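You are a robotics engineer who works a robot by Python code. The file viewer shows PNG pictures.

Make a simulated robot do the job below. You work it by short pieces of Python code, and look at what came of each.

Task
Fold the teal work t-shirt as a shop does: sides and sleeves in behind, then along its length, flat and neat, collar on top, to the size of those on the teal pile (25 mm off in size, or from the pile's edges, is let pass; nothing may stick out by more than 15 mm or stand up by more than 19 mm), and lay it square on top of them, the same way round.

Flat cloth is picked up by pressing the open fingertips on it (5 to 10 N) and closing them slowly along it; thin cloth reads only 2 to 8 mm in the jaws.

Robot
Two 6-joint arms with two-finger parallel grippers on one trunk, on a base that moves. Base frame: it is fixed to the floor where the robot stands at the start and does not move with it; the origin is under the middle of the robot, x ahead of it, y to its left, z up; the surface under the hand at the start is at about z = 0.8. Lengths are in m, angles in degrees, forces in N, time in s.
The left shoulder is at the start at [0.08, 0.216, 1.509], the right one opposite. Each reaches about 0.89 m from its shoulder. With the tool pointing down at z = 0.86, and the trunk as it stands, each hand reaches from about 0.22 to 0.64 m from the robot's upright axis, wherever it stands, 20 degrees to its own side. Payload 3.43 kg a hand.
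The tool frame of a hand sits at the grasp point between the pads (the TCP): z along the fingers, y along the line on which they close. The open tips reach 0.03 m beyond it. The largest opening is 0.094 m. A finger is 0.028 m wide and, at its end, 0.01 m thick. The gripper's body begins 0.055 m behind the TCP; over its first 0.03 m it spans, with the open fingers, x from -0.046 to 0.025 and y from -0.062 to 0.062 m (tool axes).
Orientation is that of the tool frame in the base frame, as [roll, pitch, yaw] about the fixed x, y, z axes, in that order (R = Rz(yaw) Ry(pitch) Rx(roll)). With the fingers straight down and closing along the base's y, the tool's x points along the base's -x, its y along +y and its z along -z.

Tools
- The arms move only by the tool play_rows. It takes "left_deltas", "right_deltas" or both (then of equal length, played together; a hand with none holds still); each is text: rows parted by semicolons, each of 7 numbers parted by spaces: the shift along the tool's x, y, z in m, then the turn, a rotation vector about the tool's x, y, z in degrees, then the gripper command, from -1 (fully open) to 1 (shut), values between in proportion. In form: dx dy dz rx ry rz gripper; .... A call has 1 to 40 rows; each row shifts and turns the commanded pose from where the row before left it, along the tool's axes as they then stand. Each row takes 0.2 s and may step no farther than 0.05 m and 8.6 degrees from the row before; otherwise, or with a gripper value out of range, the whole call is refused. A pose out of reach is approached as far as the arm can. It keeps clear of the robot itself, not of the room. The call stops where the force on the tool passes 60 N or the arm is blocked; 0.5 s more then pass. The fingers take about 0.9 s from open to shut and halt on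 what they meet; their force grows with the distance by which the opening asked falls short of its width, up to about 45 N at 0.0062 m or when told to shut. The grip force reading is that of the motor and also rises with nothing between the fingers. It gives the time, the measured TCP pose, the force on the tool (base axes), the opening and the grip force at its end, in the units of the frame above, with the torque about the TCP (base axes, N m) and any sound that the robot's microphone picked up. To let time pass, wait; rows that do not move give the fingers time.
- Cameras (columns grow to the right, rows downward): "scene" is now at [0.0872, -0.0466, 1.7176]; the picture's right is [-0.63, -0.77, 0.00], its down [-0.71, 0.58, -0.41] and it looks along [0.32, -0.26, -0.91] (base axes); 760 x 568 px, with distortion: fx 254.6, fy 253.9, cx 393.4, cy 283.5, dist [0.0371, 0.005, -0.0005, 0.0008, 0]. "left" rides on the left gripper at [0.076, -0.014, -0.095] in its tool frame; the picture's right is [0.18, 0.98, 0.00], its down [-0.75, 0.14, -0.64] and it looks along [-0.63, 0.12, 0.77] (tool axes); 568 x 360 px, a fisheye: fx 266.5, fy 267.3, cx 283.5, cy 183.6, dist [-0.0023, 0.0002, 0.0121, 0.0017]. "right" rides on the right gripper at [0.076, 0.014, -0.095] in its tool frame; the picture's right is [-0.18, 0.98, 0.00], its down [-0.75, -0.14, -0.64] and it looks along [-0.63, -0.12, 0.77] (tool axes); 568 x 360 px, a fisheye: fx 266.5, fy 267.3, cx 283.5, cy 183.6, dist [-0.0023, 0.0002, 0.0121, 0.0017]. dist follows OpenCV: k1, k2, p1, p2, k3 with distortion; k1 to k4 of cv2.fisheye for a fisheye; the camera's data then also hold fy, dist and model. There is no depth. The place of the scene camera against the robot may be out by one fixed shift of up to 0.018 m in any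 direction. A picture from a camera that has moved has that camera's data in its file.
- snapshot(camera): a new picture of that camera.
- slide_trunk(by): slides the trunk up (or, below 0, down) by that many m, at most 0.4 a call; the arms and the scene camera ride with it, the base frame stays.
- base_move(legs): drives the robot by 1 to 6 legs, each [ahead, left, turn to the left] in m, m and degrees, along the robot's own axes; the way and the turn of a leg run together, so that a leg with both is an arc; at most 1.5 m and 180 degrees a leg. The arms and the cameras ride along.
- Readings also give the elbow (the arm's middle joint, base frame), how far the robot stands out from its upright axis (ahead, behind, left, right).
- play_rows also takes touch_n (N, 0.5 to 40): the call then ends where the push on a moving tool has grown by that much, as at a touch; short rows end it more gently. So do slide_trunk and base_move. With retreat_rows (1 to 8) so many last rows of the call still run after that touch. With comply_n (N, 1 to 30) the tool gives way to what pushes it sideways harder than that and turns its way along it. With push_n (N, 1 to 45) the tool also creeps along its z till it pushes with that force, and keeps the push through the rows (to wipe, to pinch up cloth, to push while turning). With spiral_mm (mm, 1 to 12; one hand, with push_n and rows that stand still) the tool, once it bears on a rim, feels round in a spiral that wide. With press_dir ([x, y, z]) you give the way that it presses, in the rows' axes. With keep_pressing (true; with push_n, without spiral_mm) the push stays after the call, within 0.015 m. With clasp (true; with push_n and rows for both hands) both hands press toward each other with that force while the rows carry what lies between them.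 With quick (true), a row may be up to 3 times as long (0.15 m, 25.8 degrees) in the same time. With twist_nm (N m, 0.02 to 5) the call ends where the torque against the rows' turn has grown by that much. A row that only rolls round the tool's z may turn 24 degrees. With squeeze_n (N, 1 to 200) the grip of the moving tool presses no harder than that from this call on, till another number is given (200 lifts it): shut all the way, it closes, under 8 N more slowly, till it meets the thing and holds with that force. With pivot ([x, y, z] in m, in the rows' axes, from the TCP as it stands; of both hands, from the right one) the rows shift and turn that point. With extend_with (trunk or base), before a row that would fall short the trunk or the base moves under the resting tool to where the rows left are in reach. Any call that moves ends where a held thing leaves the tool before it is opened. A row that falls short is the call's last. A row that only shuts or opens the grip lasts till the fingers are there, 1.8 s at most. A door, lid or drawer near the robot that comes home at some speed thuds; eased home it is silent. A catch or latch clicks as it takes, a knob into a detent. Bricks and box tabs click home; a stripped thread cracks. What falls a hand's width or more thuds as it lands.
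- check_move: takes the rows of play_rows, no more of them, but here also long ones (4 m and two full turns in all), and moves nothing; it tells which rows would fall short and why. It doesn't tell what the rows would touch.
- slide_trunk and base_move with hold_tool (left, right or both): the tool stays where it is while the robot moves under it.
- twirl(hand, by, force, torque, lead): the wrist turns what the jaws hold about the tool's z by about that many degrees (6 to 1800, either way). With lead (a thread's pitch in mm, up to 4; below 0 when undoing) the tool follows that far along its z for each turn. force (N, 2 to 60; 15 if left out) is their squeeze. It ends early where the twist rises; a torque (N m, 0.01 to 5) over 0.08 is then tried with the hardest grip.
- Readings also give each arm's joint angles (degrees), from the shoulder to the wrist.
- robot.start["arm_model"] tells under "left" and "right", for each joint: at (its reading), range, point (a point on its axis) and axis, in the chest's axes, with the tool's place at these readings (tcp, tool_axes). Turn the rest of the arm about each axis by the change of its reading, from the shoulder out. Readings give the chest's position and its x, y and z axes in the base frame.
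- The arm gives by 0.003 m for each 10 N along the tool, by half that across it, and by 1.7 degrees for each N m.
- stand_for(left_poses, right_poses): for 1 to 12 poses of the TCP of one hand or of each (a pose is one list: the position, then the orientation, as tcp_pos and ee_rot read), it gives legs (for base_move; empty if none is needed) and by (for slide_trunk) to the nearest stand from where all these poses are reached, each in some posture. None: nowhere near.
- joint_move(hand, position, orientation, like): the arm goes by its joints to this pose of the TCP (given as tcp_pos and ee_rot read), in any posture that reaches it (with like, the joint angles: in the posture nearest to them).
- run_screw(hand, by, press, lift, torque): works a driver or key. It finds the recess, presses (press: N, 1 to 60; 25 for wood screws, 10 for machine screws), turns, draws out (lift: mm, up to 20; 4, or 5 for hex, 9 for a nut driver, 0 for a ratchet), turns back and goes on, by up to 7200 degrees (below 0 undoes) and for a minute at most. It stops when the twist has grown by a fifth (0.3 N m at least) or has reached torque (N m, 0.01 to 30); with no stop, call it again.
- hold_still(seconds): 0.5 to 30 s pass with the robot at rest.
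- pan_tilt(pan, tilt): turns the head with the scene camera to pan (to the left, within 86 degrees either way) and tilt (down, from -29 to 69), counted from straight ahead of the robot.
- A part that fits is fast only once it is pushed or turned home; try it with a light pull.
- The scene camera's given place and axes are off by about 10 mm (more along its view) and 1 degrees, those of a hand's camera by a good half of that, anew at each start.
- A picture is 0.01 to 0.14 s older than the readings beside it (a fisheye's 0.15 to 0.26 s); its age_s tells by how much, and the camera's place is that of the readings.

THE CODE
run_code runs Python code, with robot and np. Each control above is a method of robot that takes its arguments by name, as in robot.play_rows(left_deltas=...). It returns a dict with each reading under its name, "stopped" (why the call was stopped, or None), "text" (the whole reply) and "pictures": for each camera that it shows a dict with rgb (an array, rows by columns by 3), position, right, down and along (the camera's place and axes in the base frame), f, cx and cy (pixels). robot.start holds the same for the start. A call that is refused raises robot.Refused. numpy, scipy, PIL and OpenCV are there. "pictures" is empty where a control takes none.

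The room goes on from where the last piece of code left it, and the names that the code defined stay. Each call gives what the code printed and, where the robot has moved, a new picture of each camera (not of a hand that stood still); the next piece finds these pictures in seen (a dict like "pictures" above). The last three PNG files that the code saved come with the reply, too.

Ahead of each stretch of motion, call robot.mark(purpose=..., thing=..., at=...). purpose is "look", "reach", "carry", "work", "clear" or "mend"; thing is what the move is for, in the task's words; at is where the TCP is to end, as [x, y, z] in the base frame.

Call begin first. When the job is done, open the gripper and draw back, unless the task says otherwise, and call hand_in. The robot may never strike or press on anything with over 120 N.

Request:
begin()

```text
The code runs in /workdir/runs/start0.
clock: 0.0
left_tcp_pos: [0.5319, 0.0084, 1.0967]
left_ee_rot: [-179.9, 0.0, -180.0]
left_ft_force: [0.0, 0.0, 0.0]
left_ft_torque: [0.0, 0.0, 0.0]
left_grip_width: 0.0941
left_grip_force: 0.0
left_joint angles: [-24.6, 26.3, 0.0, 88.9, 0.1, -115.2, 24.7]
left_elbow: [0.256, 0.135, 1.2]
right_tcp_pos: [0.3292, -0.3656, 1.0118]
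right_ee_rot: [-180.0, 0.0, 180.0]
right_ft_force: [0.0, 0.0, 0.0]
right_ft_torque: [0.0, 0.0, 0.0]
right_grip_width: 0.0941
right_grip_force: 0.0
right_joint angles: [31.0, -9.1, 0.0, 118.8, 0.0, -109.7, -31.0]
right_elbow: [0.062, -0.205, 1.145]
trunk travel left (down, up): [-0.84, 0.0]
robot x, y, heading: [0.0008, -0.0022, -0.1]
stands out: [0.58, 0.33, 0.31, 0.43]
chest position: [0.0003, -0.0001, 1.5084]
chest axes: [[1.0, 0.0, -0.0002], [0.0, 1.0, 0.0001], [0.0002, -0.0001, 1.0]]
head pan, tilt: [-39.2, 65.7]
at 0 s; pictures: scene, right, left
```

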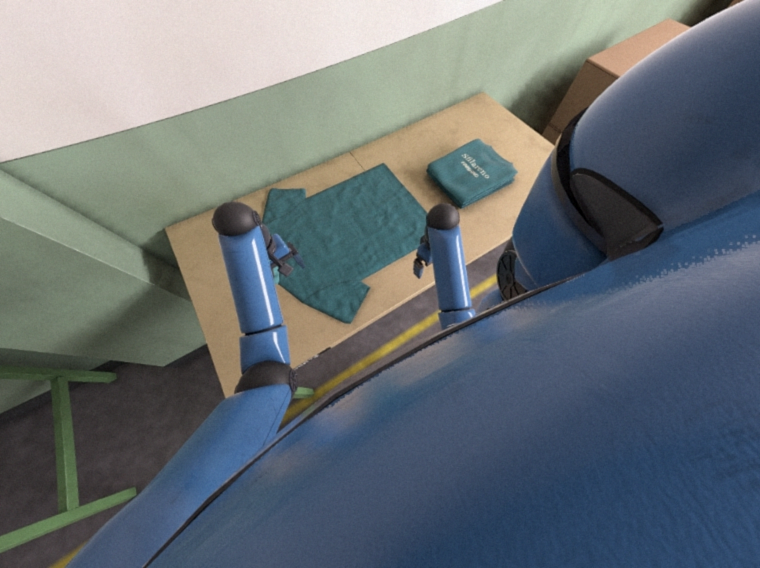

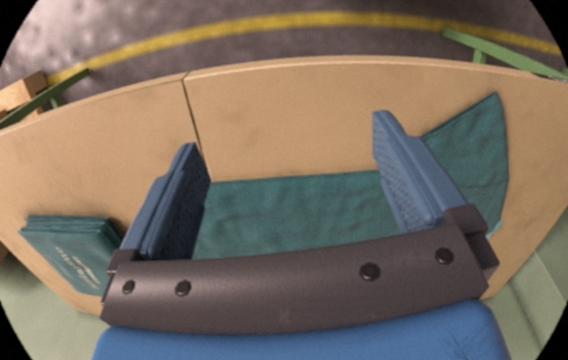

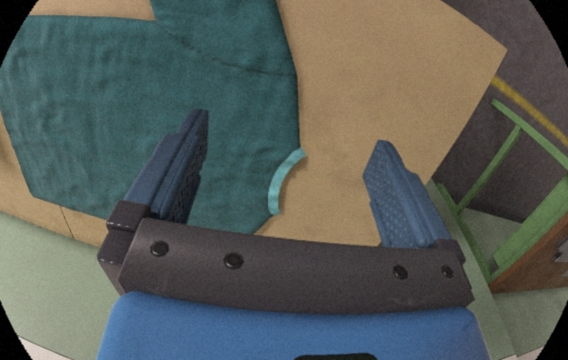

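```python
import cv2, json
from PIL import Image
s=robot.start
print([k for k in s.keys()])
for c,p in s['pictures'].items():
    print(c,{k:(v if k!='rgb' else v.shape) for k,v in p.items()})
print(s['arm_model'])
im=s['pictures']['scene']['rgb']
Image.fromarray(im[60:420,140:600]).resize((1380,1080),Image.LANCZOS).save('a.png')
```

```text
['stopped', 'text', 'clock', 'left_tcp_pos', 'left_ee_rot', 'left_ft_force', 'left_ft_torque', 'left_grip_width', 'left_grip_force', 'left_joint angles', 'left_elbow', 'right_tcp_pos', 'right_ee_rot', 'right_ft_force', 'right_ft_torque', 'right_grip_width', 'right_grip_force', 'right_joint angles', 'right_elbow', 'trunk travel left (down, up)', 'robot x, y, heading', 'stands out', 'chest position', 'chest axes', 'head pan, tilt', 'pictures', 'arm_model']
scene {'position': array([ 0.0872, -0.0466,  1.7176]), 'right': array([-6.327e-01, -7.744e-01,  1.000e-04]), 'down': array([-0.7059,  0.5767, -0.4113]), 'along': array([ 0.3185, -0.2603, -0.9115]), 'f': 254.6, 'cx': 393.4, 'cy': 283.5, 'fy': 253.9, 'dist': array([ 0.0371,  0.005 , -0.0005,  0.0008,  0.    ]), 'model': 'radial', 'age_s': 0.019, 'rgb': (568, 760, 3)}
right {'position': array([ 0.2526, -0.3512,  1.1064]), 'right': array([ 1.836e-01,  9.830e-01, -1.000e-04]), 'down': array([ 0.7541, -0.1407,  0.6414]), 'along': array([ 0.6305, -0.1178, -0.7671]), 'f': 266.5, 'cx': 283.5, 'cy': 183.6, 'fy': 267.3, 'dist': array([-0.0023,  0.0002,  0.0121,  0.0017]), 'model': 'fisheye', 'age_s': 0.218, 'rgb': (360, 568, 3)}
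left {'position': array([ 0.4557, -0.0053,  1.1917]), 'right': array([-0.1855,  0.9827, -0.001 ]), 'down': array([0.7532, 0.1429, 0.642 ]), 'along': array([ 0.6311,  0.1183, -0.7667]), 'f': 266.5, 'cx': 283.5, 'cy': 183.6, 'fy': 267.3, 'dist': array([-0.0023,  0.0002,  0.0121,  0.0017]), 'model': 'fisheye', 'age_s': 0.256, 'rgb': (360, 568, 3)}
{'left': {'at': [-24.61, 26.29, 0.0, 88.95, 0.06, -115.18, 24.68], 'range': [[-107.0, 107.0], [-66.0, 124.0], [0.0, 0.0], [2.0, 147.0], [-164.0, 164.0], [-115.0, 115.0], [-172.0, 172.0]], 'point': [[0.0797, 0.2157, 0.1021], [0.0797, 0.2157, 0.0002], [0.1235, 0.1957, -0.0973], [0.2559, 0.135, -0.3083], [0.3538, 0.0902, -0.2984], [0.5314, 0.0088, -0.2063], [0.5314, 0.0087, -0.2763]], 'axis': [[-0.0002, 0.0001, 1.0], [-0.4165, -0.9091, 0.0], [0.0, 0.0, 0.0], [-0.4165, -0.9091, 0.0], [-0.8223, 0.3767, -0.4266], [-0.4169, -0.9089, 0.0009], [-0.0008, 0.0014, 1.0]], 'slides': [False, False, False, False, False, False, False], 'tcp': [0.5315, 0.0085, -0.4113], 'tool_axes': [[-1.0, -0.0007, -0.0008], [-0.0007, 1.0, -0.0014], [0.0008, -0.0014, -1.0]]}, 'right': {'at': [31.02, -9.11, 0.0, 118.81, -0.03, -109.71, -31.03], 'range': [[-107.0, 107.0], [-66.0, 124.0], [0.0, 0.0], [2.0, 147.0], [-164.0, 164.0], [-115.0, 115.0], [-172.0, 172.0]], 'point': [[0.0797, -0.2155, 0.1021], [0.0797, -0.2155, 0.0002], [0.065, -0.2067, -0.1071], [0.0619, -0.2048, -0.3635], [0.1546, -0.2606, -0.364], [0.3288, -0.3653, -0.2912], [0.3288, -0.3654, -0.3612]], 'axis': [[0.0002, -0.0001, -1.0], [-0.5154, -0.857, 0.0], [0.0, 0.0, 0.0], [-0.5154, -0.857, 0.0], [0.8067, -0.4852, 0.3374], [-0.5155, -0.8569, 0.0004], [-0.0002, -0.0004, -1.0]], 'slides': [False, False, False, False, False, False, False], 'tcp': [0.3288, -0.3654, -0.4962], 'tool_axes': [[-1.0, 0.0001, 0.0002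], [0.0001, 1.0, -0.0004], [-0.0002, -0.0004, -1.0]]}}
at 0 s; pictures: a.png
```

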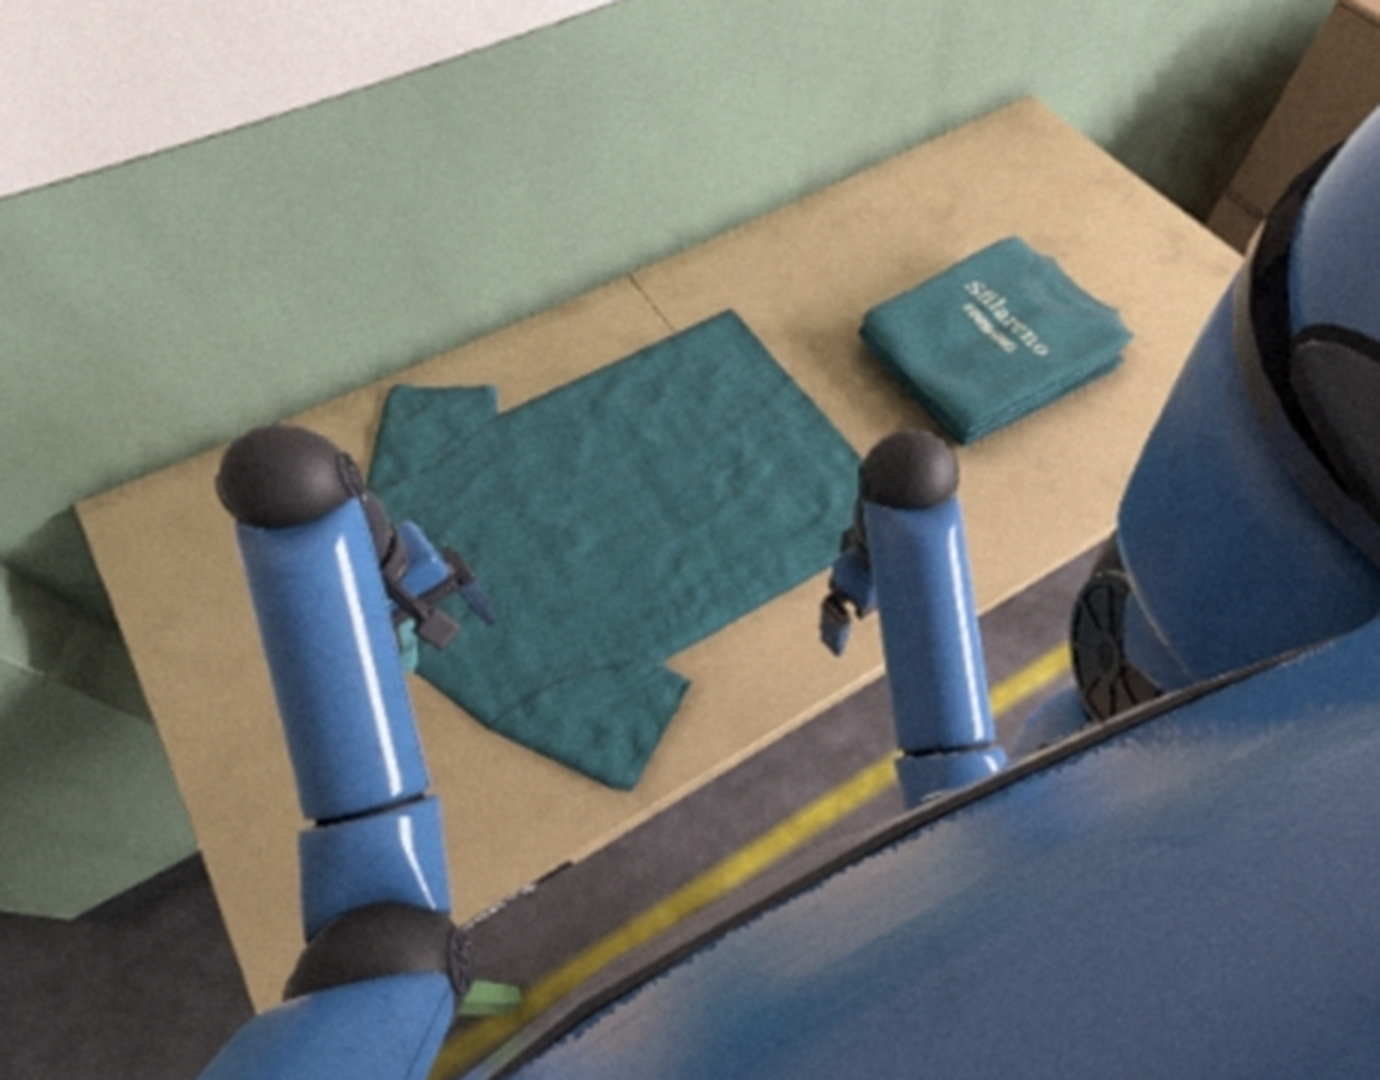

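```python
from scipy.spatial.transform import Rotation as Rot
def proj(p,P):
    P=np.asarray(P,float); sh=P.shape[:-1]; P=P.reshape(-1,3)
    d=P-p['position']
    X=d@p['right'];Y=d@p['down'];Z=d@p['along']
    k=p['dist']
    if p['model']=='fisheye':
        r=np.hypot(X,Y)+1e-12; th=np.arctan2(r,Z)
        td=th*(1+k[0]*th**2+k[1]*th**4+k[2]*th**6+k[3]*th**8)
        u=p['f']*td*X/r+p['cx']; v=p['fy']*td*Y/r+p['cy']
        u[th>1.4]=-1e4
    else:
        Zs=np.where(Z>1e-3,Z,1e-3)
        x=X/Zs;y=Y/Zs;r2=x*x+y*y
        g=1+k[0]*r2+k[1]*r2**2+k[4]*r2**3
        xd=x*g+2*k[2]*x*y+k[3]*(r2+2*x*x); yd=y*g+k[2]*(r2+2*y*y)+2*k[3]*x*y
        u=p['f']*xd+p['cx']; v=p['fy']*yd+p['cy']
    return np.stack([u,v],-1).reshape(sh+(2,))
def ray(p,u,v):
    K=np.array([[p['f'],0,p['cx']],[0,p['fy'],p['cy']],[0,0,1.]])
    pt=np.array([[[u,v]]],float)
    if p['model']=='fisheye':
        x,y=(u-p['cx'])/p['f'],(v-p['cy'])/p['fy']; td=np.hypot(x,y)+1e-12; th=td;k=p['dist']
        for i in range(30): th=td/(1+k[0]*th**2+k[1]*th**4+k[2]*th**6+k[3]*th**8)
        d=np.sin(th)*(x/td*p['right']+y/td*p['down'])+np.cos(th)*p['along']
    else:
        x,y=cv2.undistortPoints(pt,K,p['dist'])[0,0]
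        d=x*p['right']+y*p['down']+p['along']
    return d/np.linalg.norm(d)
def hit(p,u,v,z):
    d=ray(p,u,v); return p['position']+d*(z-p['position'][2])/d[2]
def top(p,z,x0,x1,y0,y1,res=0.001,grid=0.05,name=None,gain=1.0):
    # image: up=+x, left=+y
    xs=np.arange(x1,x0,-res); ys=np.arange(y1,y0,-res)
    Xg,Yg=np.meshgrid(xs,ys,indexing='ij')
    uv=proj(p,np.stack([Xg,Yg,np.full_like(Xg,z)],-1)).astype(np.float32)
    im=cv2.remap(p['rgb'],uv[...,0],uv[...,1],cv2.INTER_CUBIC)
    im=np.clip(im.astype(float)*gain,0,255).astype(np.uint8)
    if grid:
        ov=im.copy()
        for x in np.arange(np.ceil(x0/grid)*grid,x1,grid):
            r=int(round((x1-x)/res)); cv2.line(ov,(0,r),(im.shape[1],r),(255,255,255),1)
        for y in np.arange(np.ceil(y0/grid)*grid,y1,grid):
            c=int(round((y1-y)/res)); cv2.line(ov,(c,0),(c,im.shape[0]),(255,255,255),1)
        im=cv2.addWeighted(ov,0.25,im,0.75,0)
        for x in np.arange(np.ceil(x0/grid)*grid,x1,grid):
            r=int(round((x1-x)/res)); cv2.putText(im,'%.2f'%x,(2,r-2),0,0.4,(255,255,0),1)
        for y in np.arange(np.ceil(y0/grid)*grid,y1,grid):
            c=int(round((y1-y)/res)); cv2.putText(im,'%.2f'%y,(c-16,12),0,0.36,(255,255,0),1)
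    if name: Image.fromarray(im).save(name)
    return im
P0=robot.start['pictures']
top(P0['scene'],0.8,0.1,1.0,-1.15,0.4,name='a.png');
top(P0['left'],0.8,0.1,1.0,-1.15,0.4,name='b.png');
top(P0['right'],0.8,0.1,1.0,-1.15,0.4,name='c.png');
```

```text
at 0 s; pictures: a.png, b.png, c.png
```

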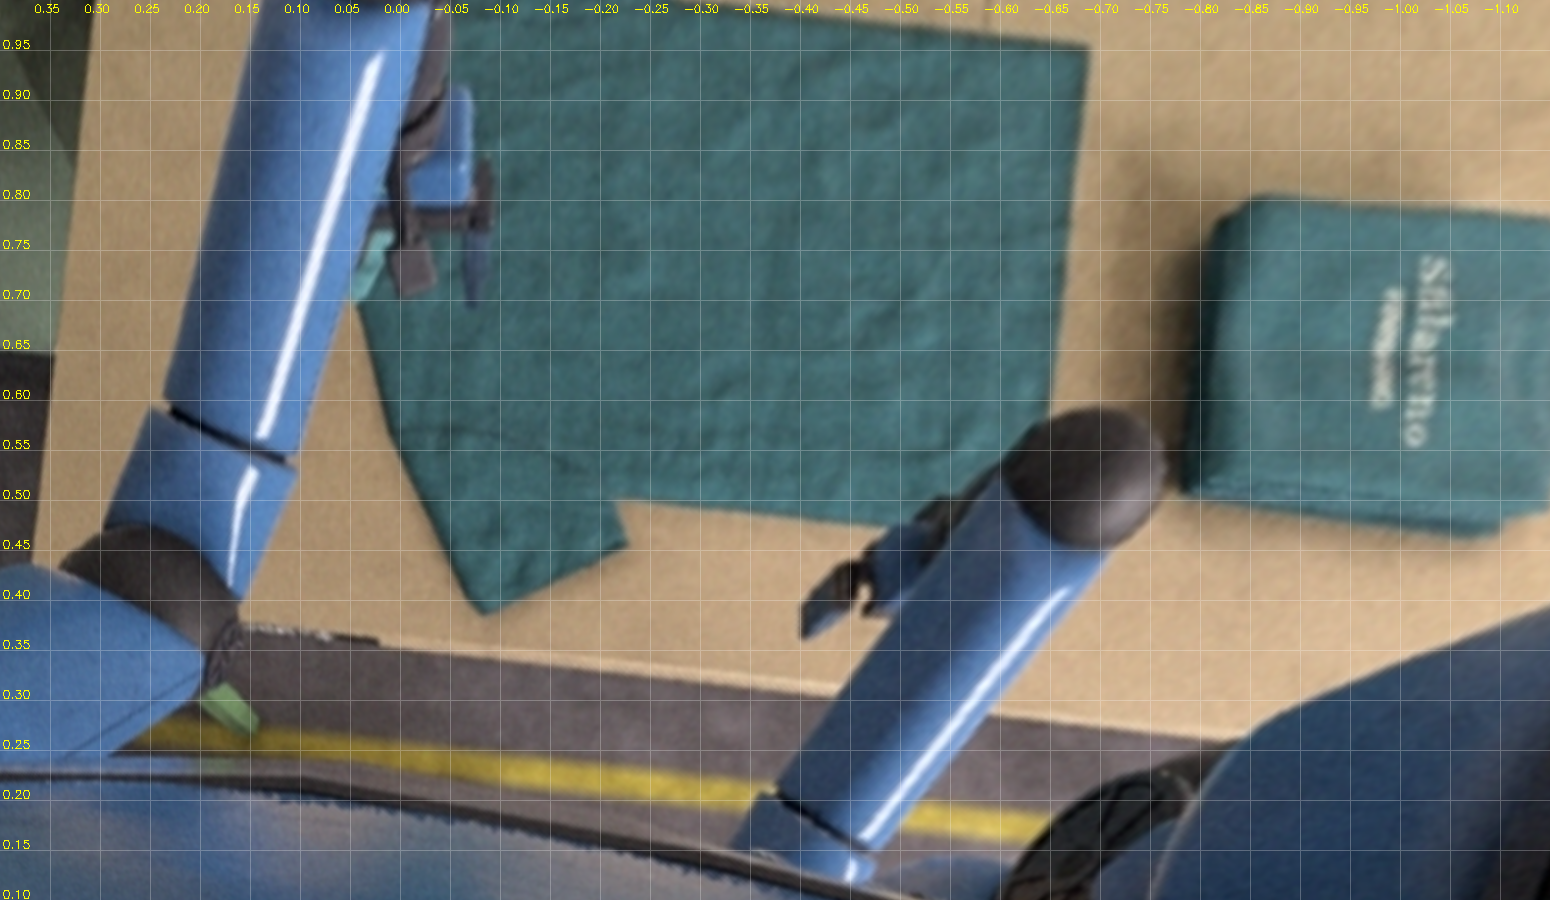

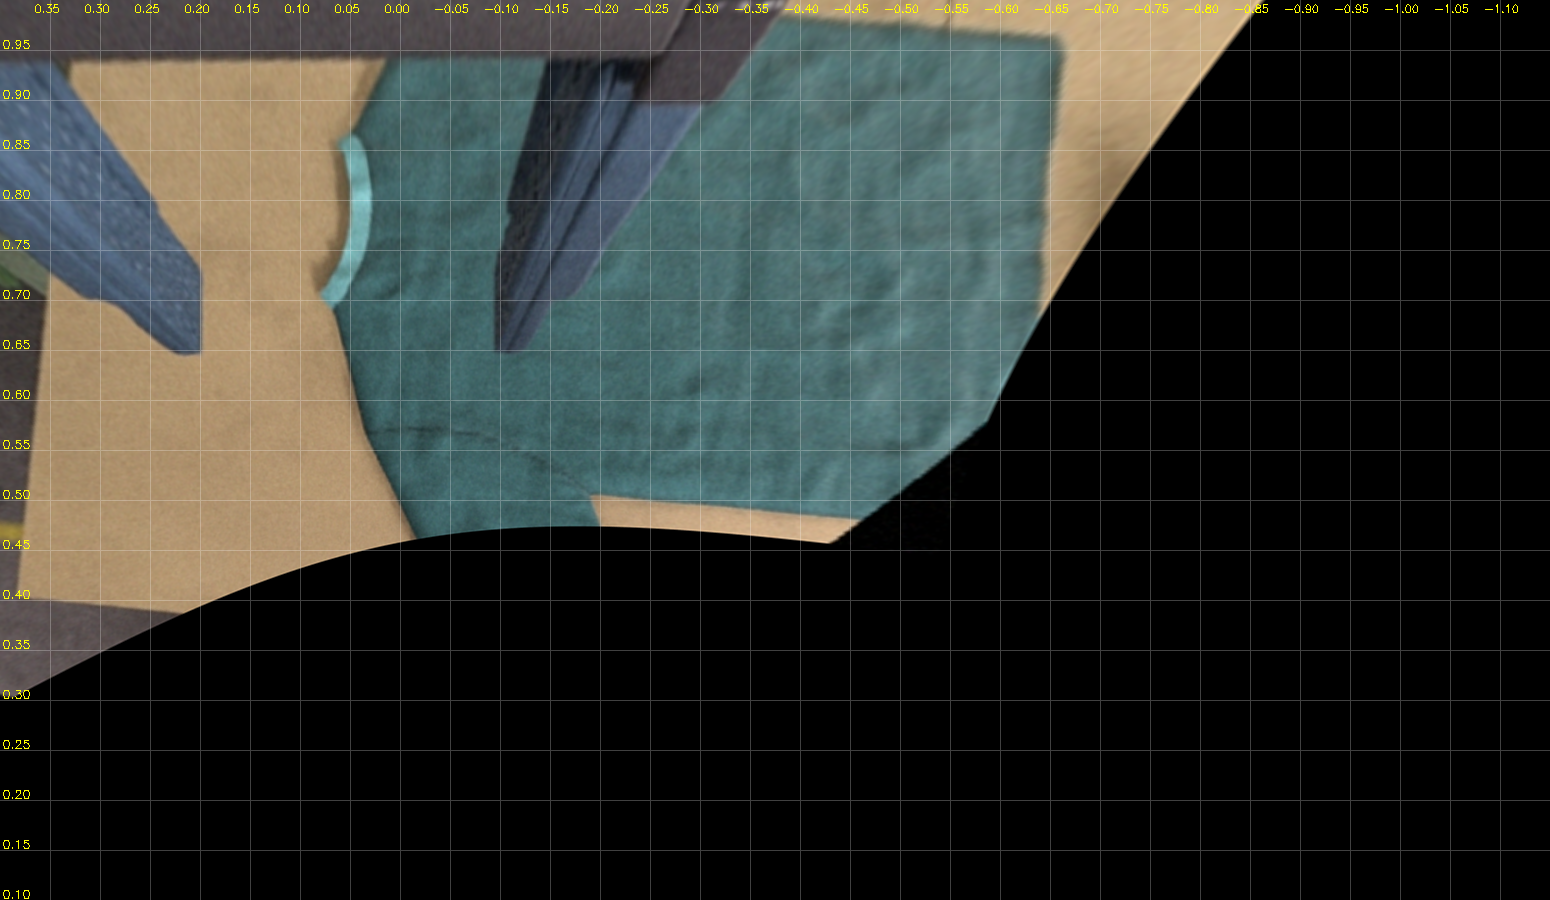

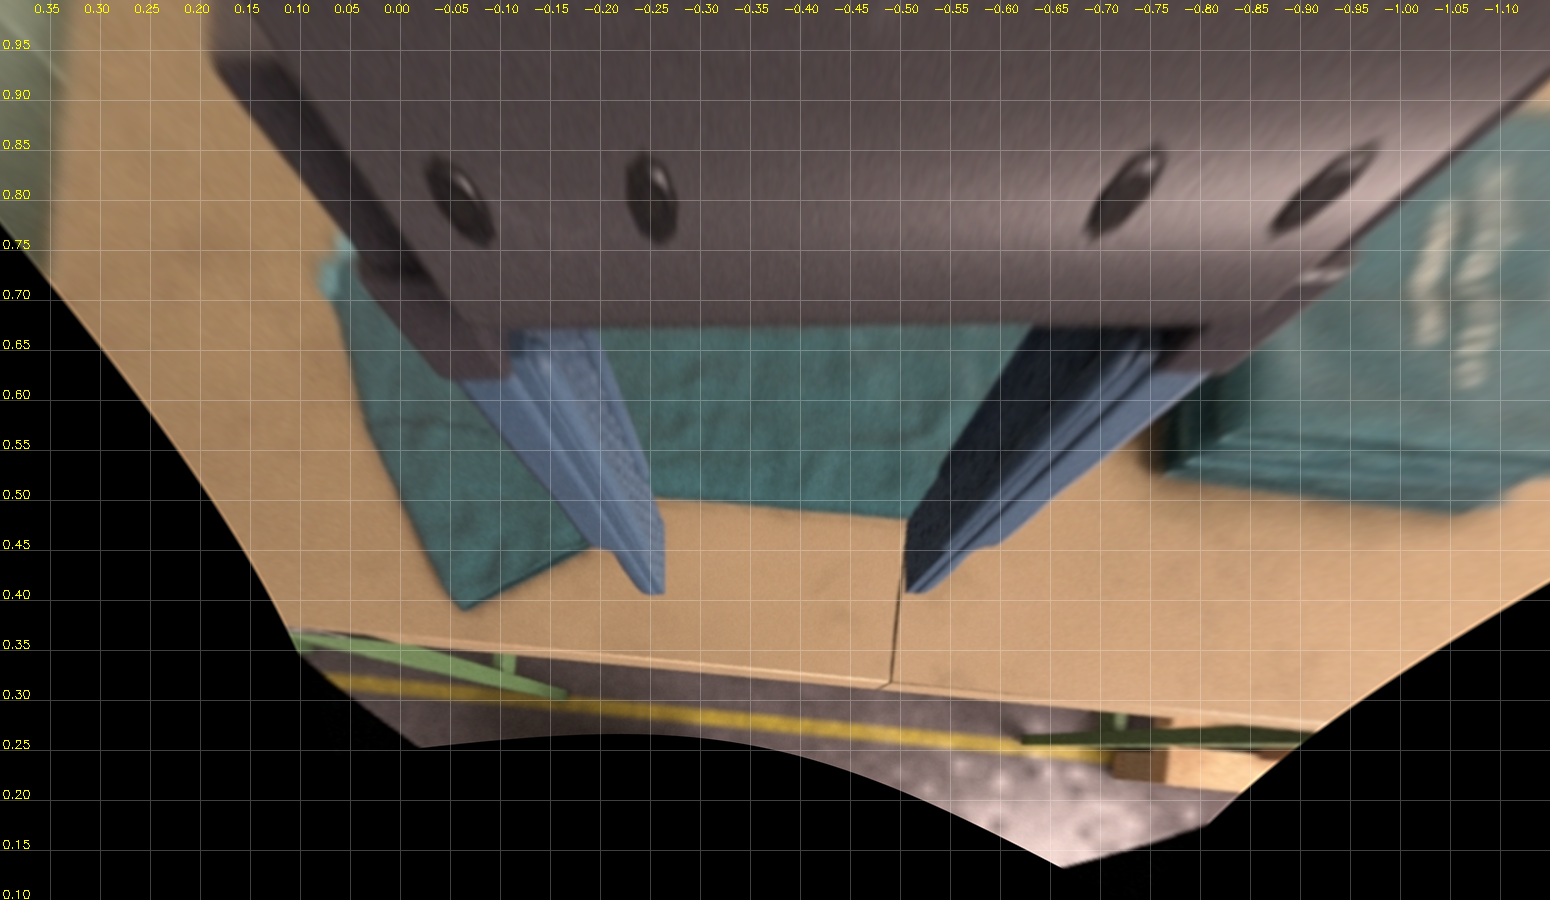

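```python
top(P0['scene'],0.8,0.1,1.3,-1.5,0.5,res=0.00133,name='a.png');
for c in ['left','right']:
    Image.fromarray(P0[c]['rgb']).resize((1420,900),Image.LANCZOS).save(c+'.png')
```

```text
at 0 s; pictures: a.png, left.png, right.png
```

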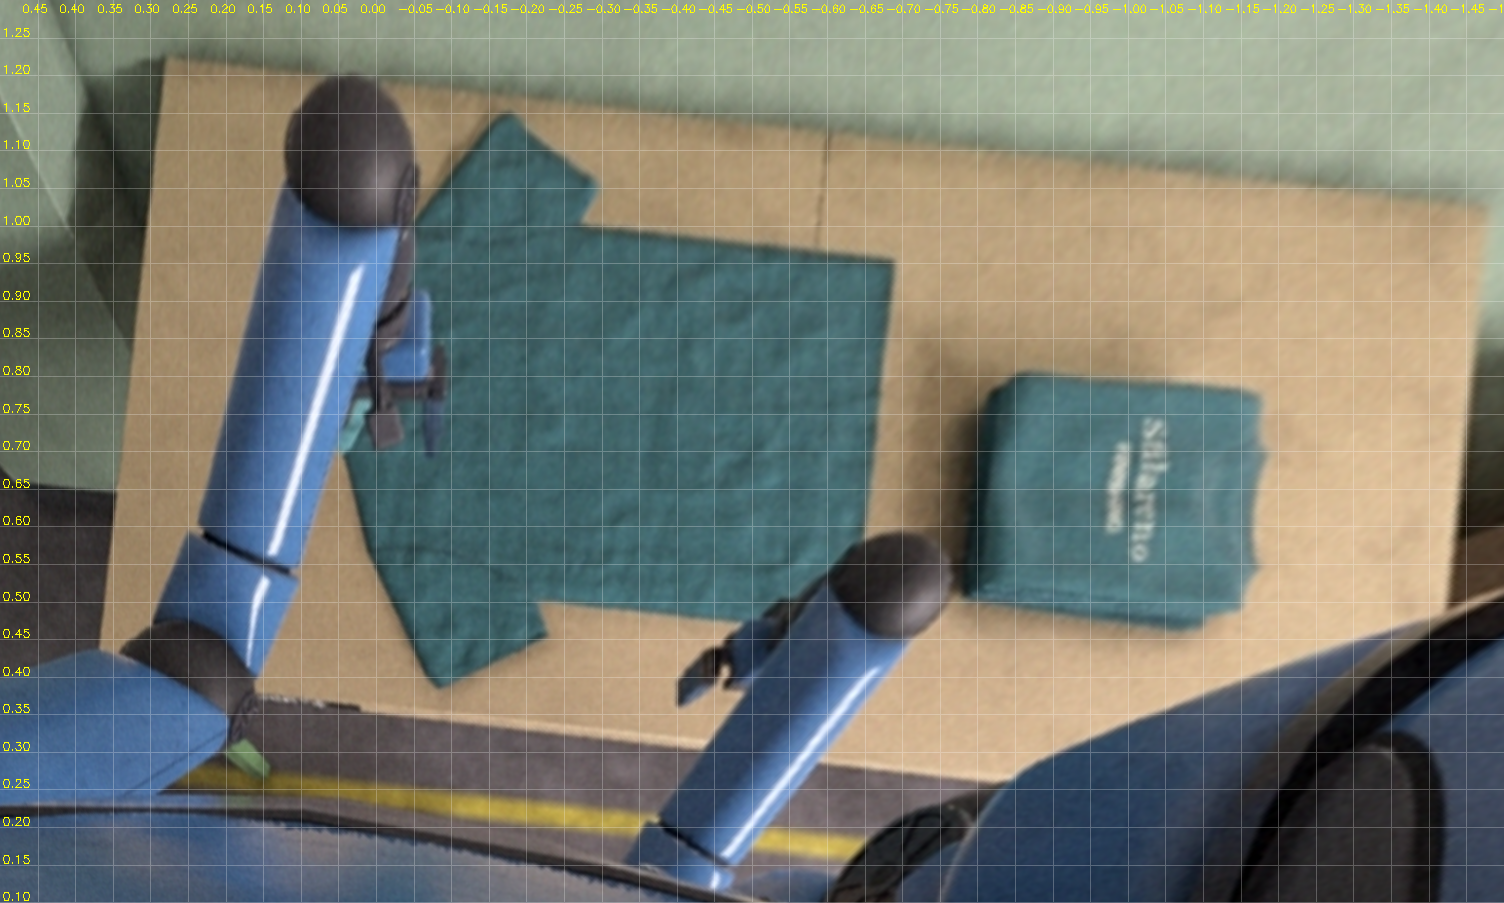

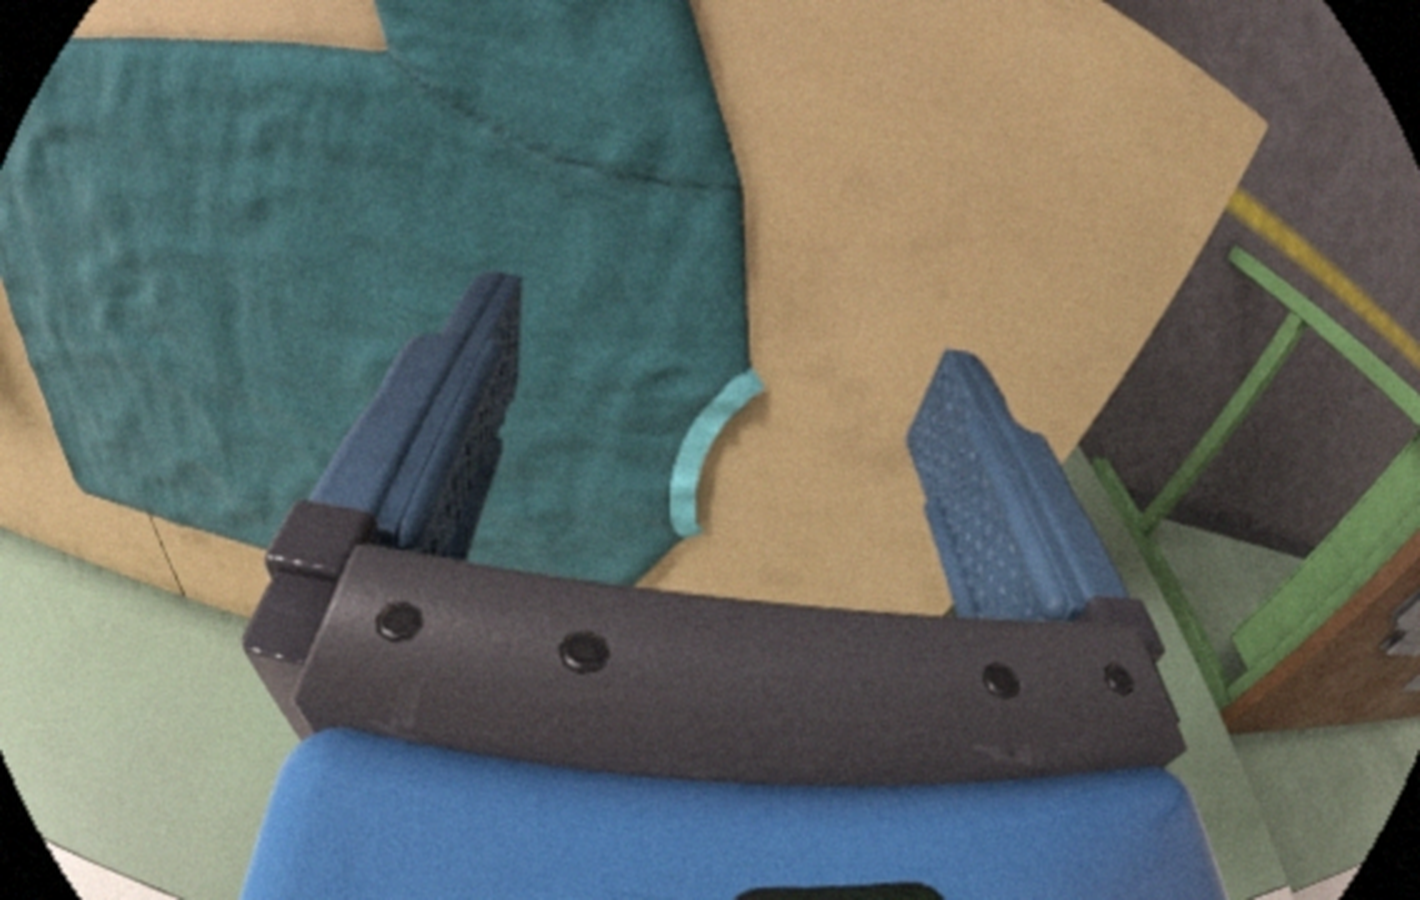

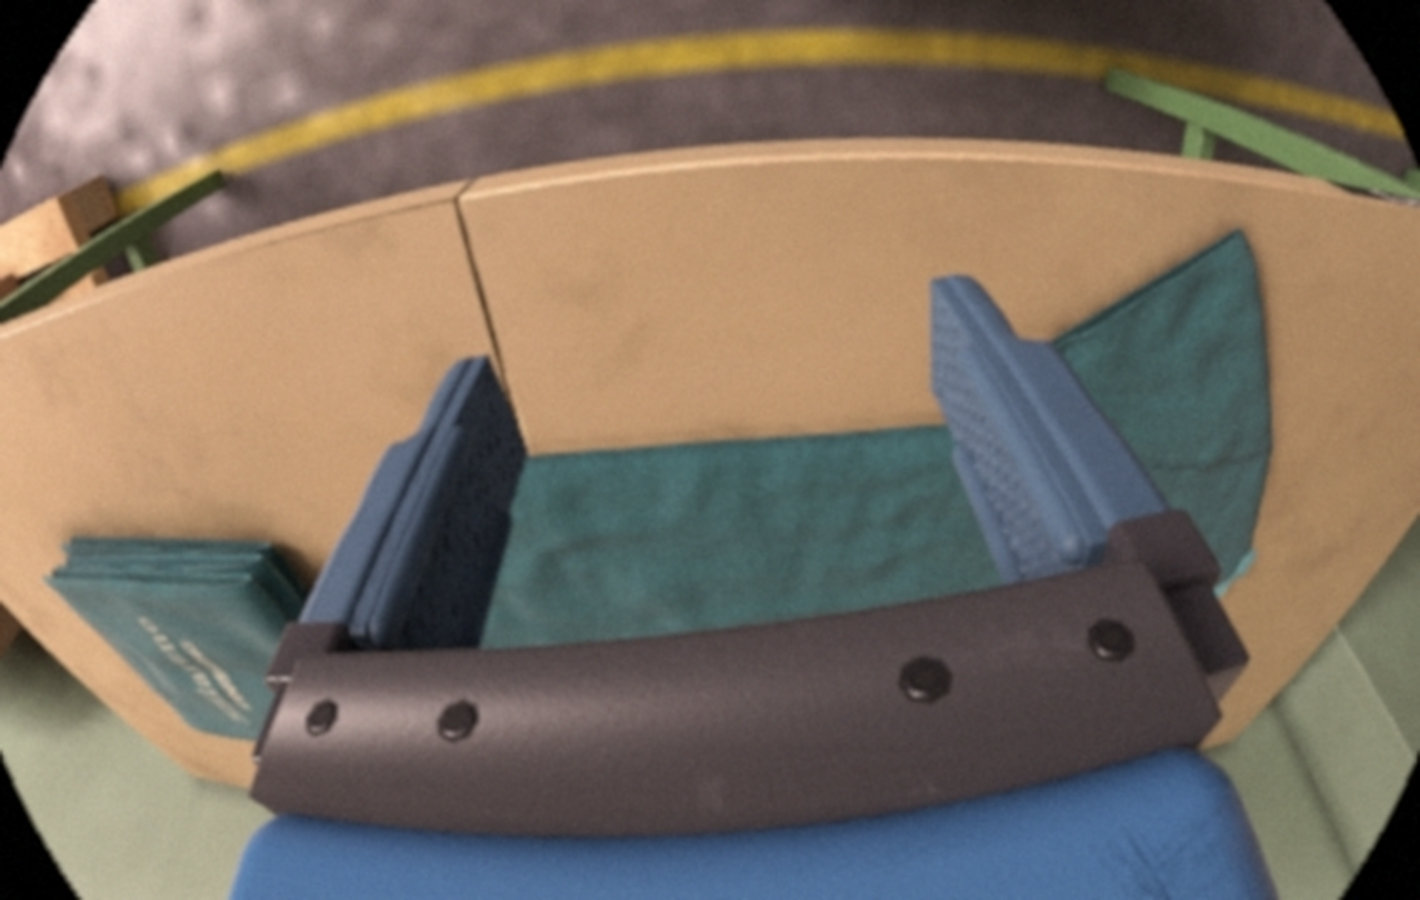

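```python
def crop(p,u0,u1,v0,v1,sc,name,tick=10,gain=1.0):
    im=cv2.resize(p['rgb'][v0:v1,u0:u1],None,fx=sc,fy=sc,interpolation=cv2.INTER_CUBIC)
    im=np.clip(im.astype(float)*gain,0,255).astype(np.uint8)
    for u in range((u0//tick+1)*tick,u1,tick):
        c=int((u-u0+0.5)*sc); cv2.line(im,(c,0),(c,8),(255,255,0),1); cv2.putText(im,str(u),(c-12,20),0,0.38,(255,255,0),1)
    for v in range((v0//tick+1)*tick,v1,tick):
        r=int((v-v0+0.5)*sc); cv2.line(im,(0,r),(8,r),(255,255,0),1); cv2.putText(im,str(v),(10,r+4),0,0.38,(255,255,0),1)
    if name: Image.fromarray(im).save(name)
    return im
crop(P0['scene'],410,540,125,220,10,'a.png')
crop(P0['right'],0,140,195,315,8,'b.png',gain=1.3)
crop(P0['scene'],430,580,200,340,7,'c.png',gain=1.5)
for uv in [(500,255),(498,290),(520,300),(480,310)]:
    print(uv,hit(P0['scene'],*uv,0.08),hit(P0['scene'],*uv,0.25))
print([m for m in dir(robot) if not m.startswith('_')])
```

```text
(500, 255) [ 0.34124051 -1.26880111  0.08      ] [ 0.31486845 -1.14192386  0.25      ]
(498, 290) [ 0.16257875 -1.04385422  0.08      ] [ 0.15475365 -0.94032881  0.25      ]
(520, 300) [ 0.02029614 -1.10143828  0.08      ] [ 0.02724146 -0.99193504  0.25      ]
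(480, 310) [ 0.14060681 -0.8400994   0.08      ] [ 0.13506263 -0.75772587  0.25      ]
['Refused', 'start']
at 0 s; pictures: a.png, b.png, c.png
```

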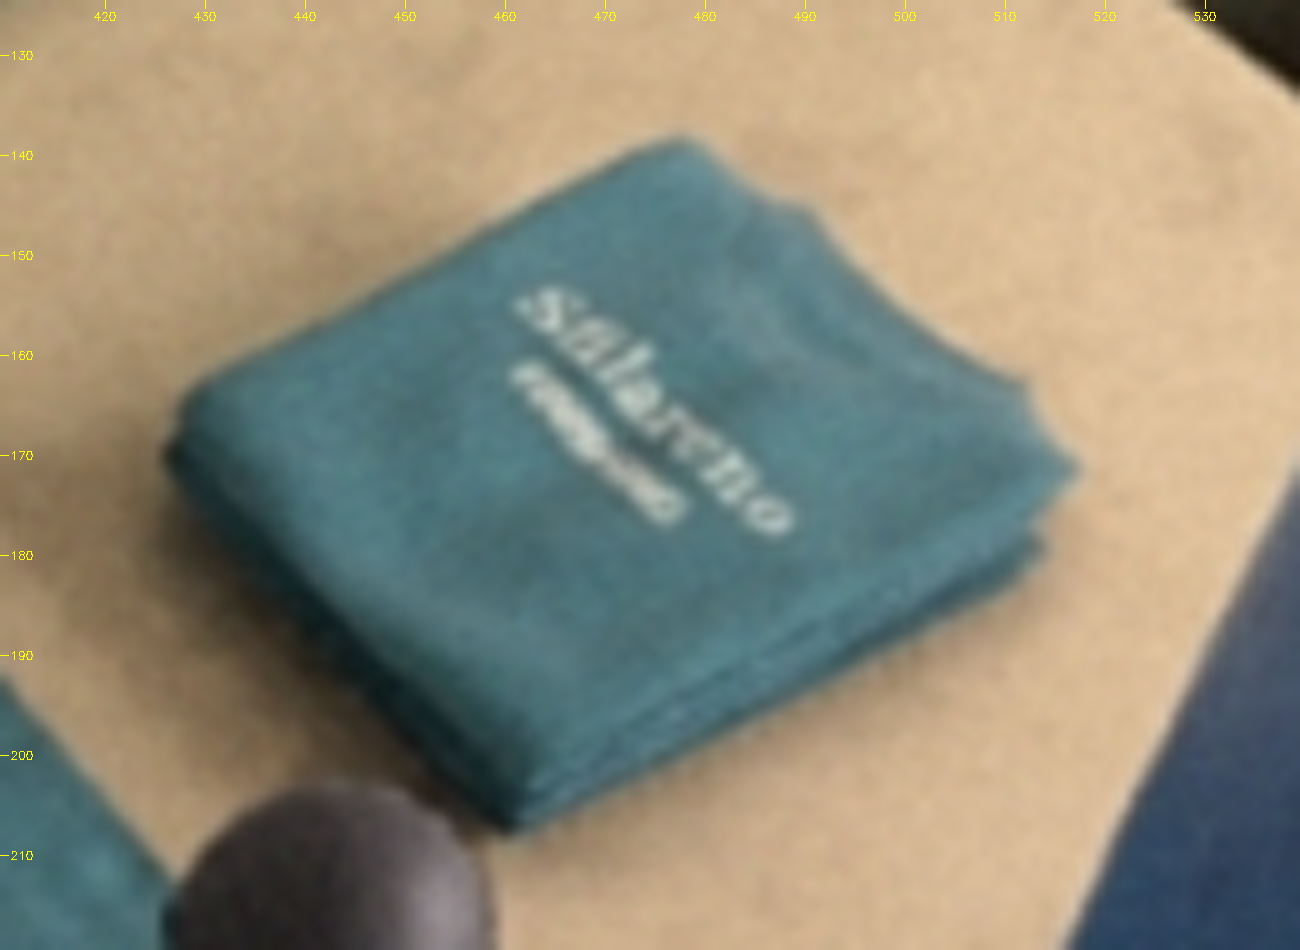

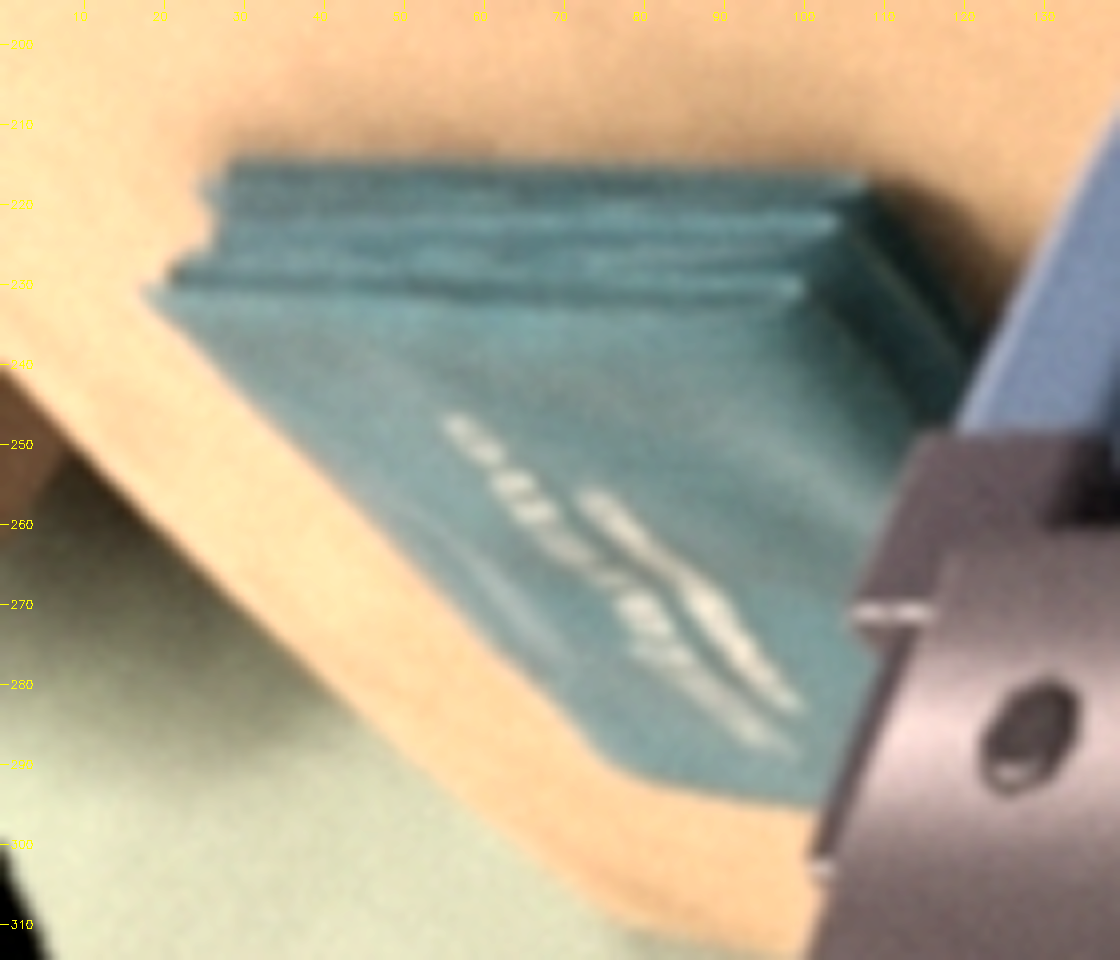

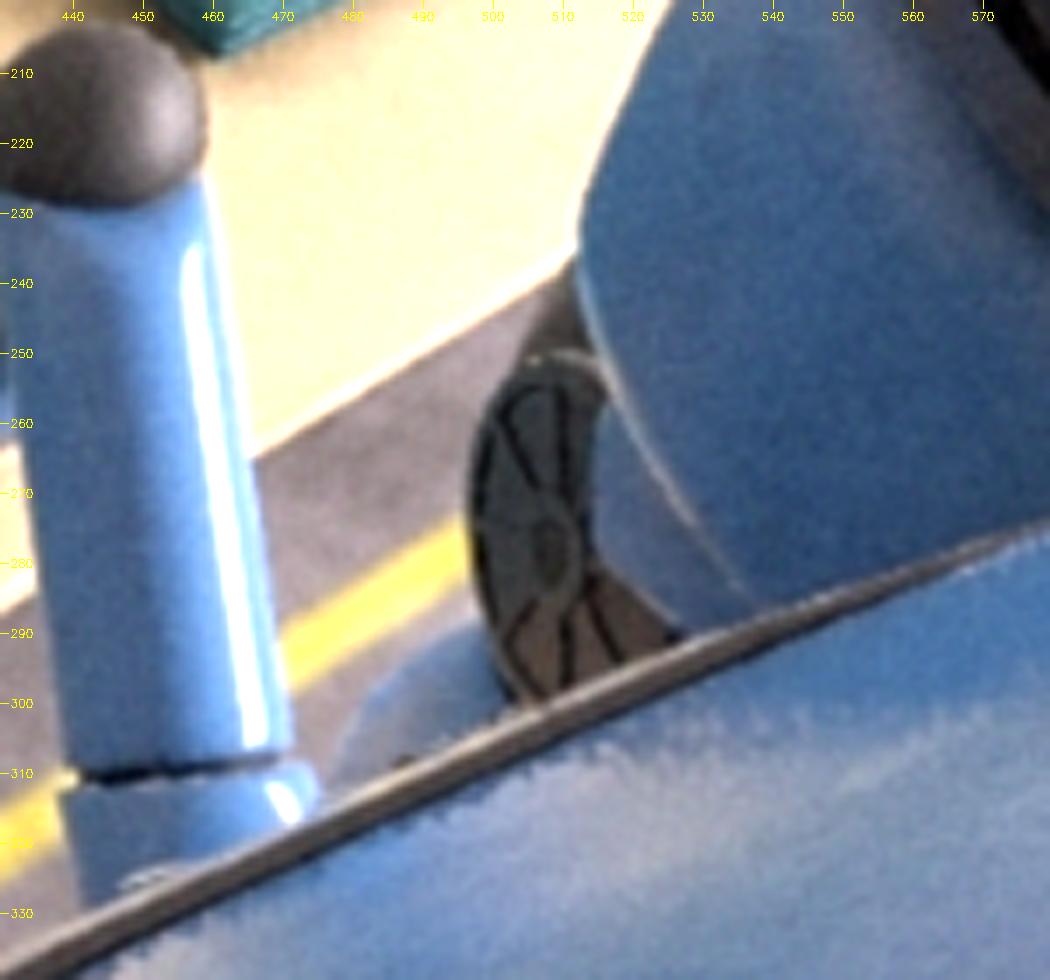

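```python
from scipy.spatial.transform import Slerp
def RM(rpy): return Rot.from_euler('xyz',rpy,degrees=True).as_matrix()
def RPY(R): return Rot.from_matrix(R).as_euler('xyz',degrees=True)
def Rax(a,deg): return Rot.from_rotvec(np.asarray(a,float)/np.linalg.norm(a)*np.radians(deg)).as_matrix()
ST=dict(robot.start)
def pose(h): return np.array(ST[h+'_tcp_pos'],float),RM(ST[h+'_ee_rot'])
def rows_from(p0,R0,seq):
    out=[]
    for p,R,g in seq:
        d=R0.T@(np.asarray(p)-p0); r=np.degrees(Rot.from_matrix(R0.T@R).as_rotvec())
        out.append('%.5f %.5f %.5f %.3f %.3f %.3f %.3f'%(*d,*r,g)); p0=np.asarray(p,float);R0=R
    return '; '.join(out)
Rd=RM([180,0,180])
for uv in [(443,31),(88,71),(478,48),(478,62),(55,105)]:
    print(uv,hit(P0['right'],*uv,0.03).round(3))
p,R=pose('right')
for yaw in [90]:
  Rg=Rax([0,0,1],yaw)@Rd
  for x in [0.30,0.24,0.20,0.17,0.14,0.11]:
    r=robot.check_move(right_deltas=rows_from(p,R,[([0.33,-0.1,0.8],Rg,1),([0.3,0,0.75],Rg,1),([x,0,0.75],Rg,1)]))
    print(yaw,x,r['text'] if isinstance(r,dict) else r)
print(r)
```

```text
(443, 31) [0.435 0.303 0.03 ]
(88, 71) [ 0.281 -1.304  0.03 ]
(478, 48) [0.509 0.505 0.03 ]
(478, 62) [0.578 0.514 0.03 ]
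(55, 105) [ 0.359 -1.642  0.03 ]
90 0.3 every row is in reach
90 0.24 every row is in reach
90 0.2 every row is in reach
90 0.17 right hand would fall short: row 3 (row 3: the arm would meet the robot's body; short by 0.023 m and 0.0 degrees; no clear posture reaches the last pose from here; it does with the base 0.0 m ahead and 0.1 to the left; it does with the tool turned by [0.0, 15.0, 0.0] degrees about the base axes; with extend_with the robot looks for a place from which the rows are in reach)
90 0.14 right hand would fall short: row 3 (row 3: the arm would meet the robot's body; short by 0.054 m and 0.0 degrees; no clear posture reaches the last pose from here; it does with the base -0.071 m ahead and 0.071 to the left; with extend_with the robot looks for a place from which the rows are in reach)
90 0.11 right hand would fall short: row 3 (row 3: the arm would meet the robot's body; short by 0.083 m and 0.0 degrees; no clear posture reaches the last pose from here; it does with the base -0.071 m ahead and 0.071 to the left; with extend_with the robot looks for a place from which the rows are in reach)
{'stopped': None, 'text': "right hand would fall short: row 3 (row 3: the arm would meet the robot's body; short by 0.083 m and 0.0 degrees; no clear posture reaches the last pose from here; it does with the base -0.071 m ahead and 0.071 to the left; with extend_with the robot looks for a place from which the rows are in reach)", 'right hand would fall short': "row 3 (row 3: the arm would meet the robot's body; short by 0.083 m and 0.0 degrees; no clear posture reaches the last pose from here; it does with the base -0.071 m ahead and 0.071 to the left; with extend_with the robot looks for a place from which the rows are in reach)", 'pictures': {}}
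at 0 s; pictures: scene
```

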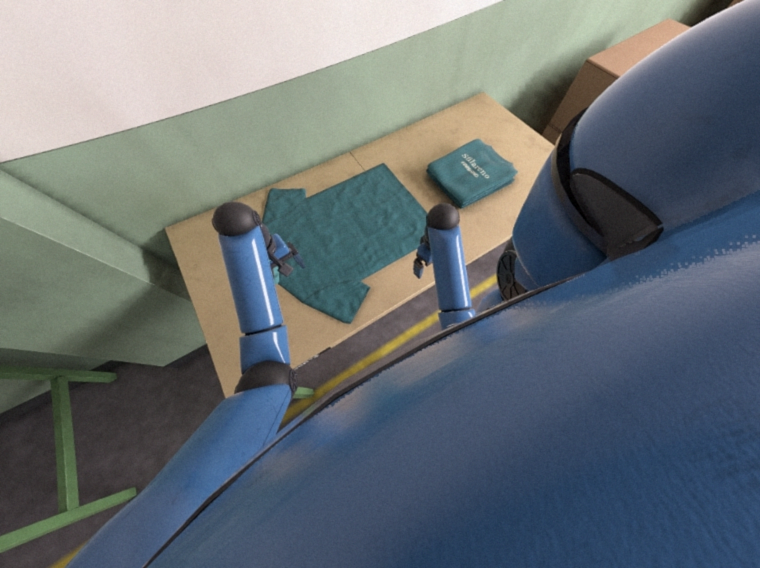

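```python
import re
Rg=Rax([0,0,1],90)@Rd
for z in [0.68,0.8,0.9,1.0,1.1,1.2]:
  for Rg,nm in [(Rax([0,0,1],90)@Rd,'y90'),(Rax([0,1,0],45)@Rd,'back45')]:
    r=robot.check_move(right_deltas=rows_from(p,R,[([0.33,-0.1,z],Rg,1),([0.26,0,z],Rg,1),([0.05,0,z],Rg,1)]))
    print(z,nm,r['text'][:130])
```

```text
0.68 y90 right hand would fall short: row 3 (row 3: the arm would meet the robot's body; short by 0.171 m and 0.0 degrees; no clear posture
0.68 back45 right hand would fall short: row 1, 2, 3 (row 1: the arm is stretched; short by 0.104 m and 11.0 degrees; no clear posture reaches
0.8 y90 right hand would fall short: row 3 (row 3: the arm would meet the robot's body; short by 0.143 m and 0.0 degrees; no clear posture
0.8 back45 right hand would fall short: row 1, 2, 3 (row 1: the arm is stretched; short by 0.012 m and 2.0 degrees; no clear posture reaches 
0.9 y90 right hand would fall short: row 3 (row 3: the arm would meet the robot's body; short by 0.143 m and 0.0 degrees; no clear posture
0.9 back45 right hand would fall short: row 1, 2, 3 (row 1: joint 5 at its end (1 is at the shoulder); short by 0.204 m and 32.0 degrees; no 
1.0 y90 right hand would fall short: row 3 (row 3: the arm would meet the robot's body; short by 0.143 m and 0.0 degrees; no clear posture
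1.0 back45 right hand would fall short: row 1, 2, 3 (row 1: joint 5 at its end (1 is at the shoulder); short by 0.222 m and 38.0 degrees; no 
1.1 y90 right hand would fall short: row 1, 2, 3 (row 1: joint 5 at its end (1 is at the shoulder); short by 0.162 m and 52.0 degrees; no 
1.1 back45 right hand would fall short: row 1, 2, 3 (row 1: joint 5 at its end (1 is at the shoulder); short by 0.251 m and 41.0 degrees; no 
1.2 y90 right hand would fall short: row 1, 2, 3 (row 1: joint 5 at its end (1 is at the shoulder); short by 0.267 m and 73.0 degrees; no 
1.2 back45 right hand would fall short: row 1, 2, 3 (row 1: joint 5 at its end (1 is at the shoulder); short by 0.3 m and 42.0 degrees; no cl
at 0 s; pictures: scene
```

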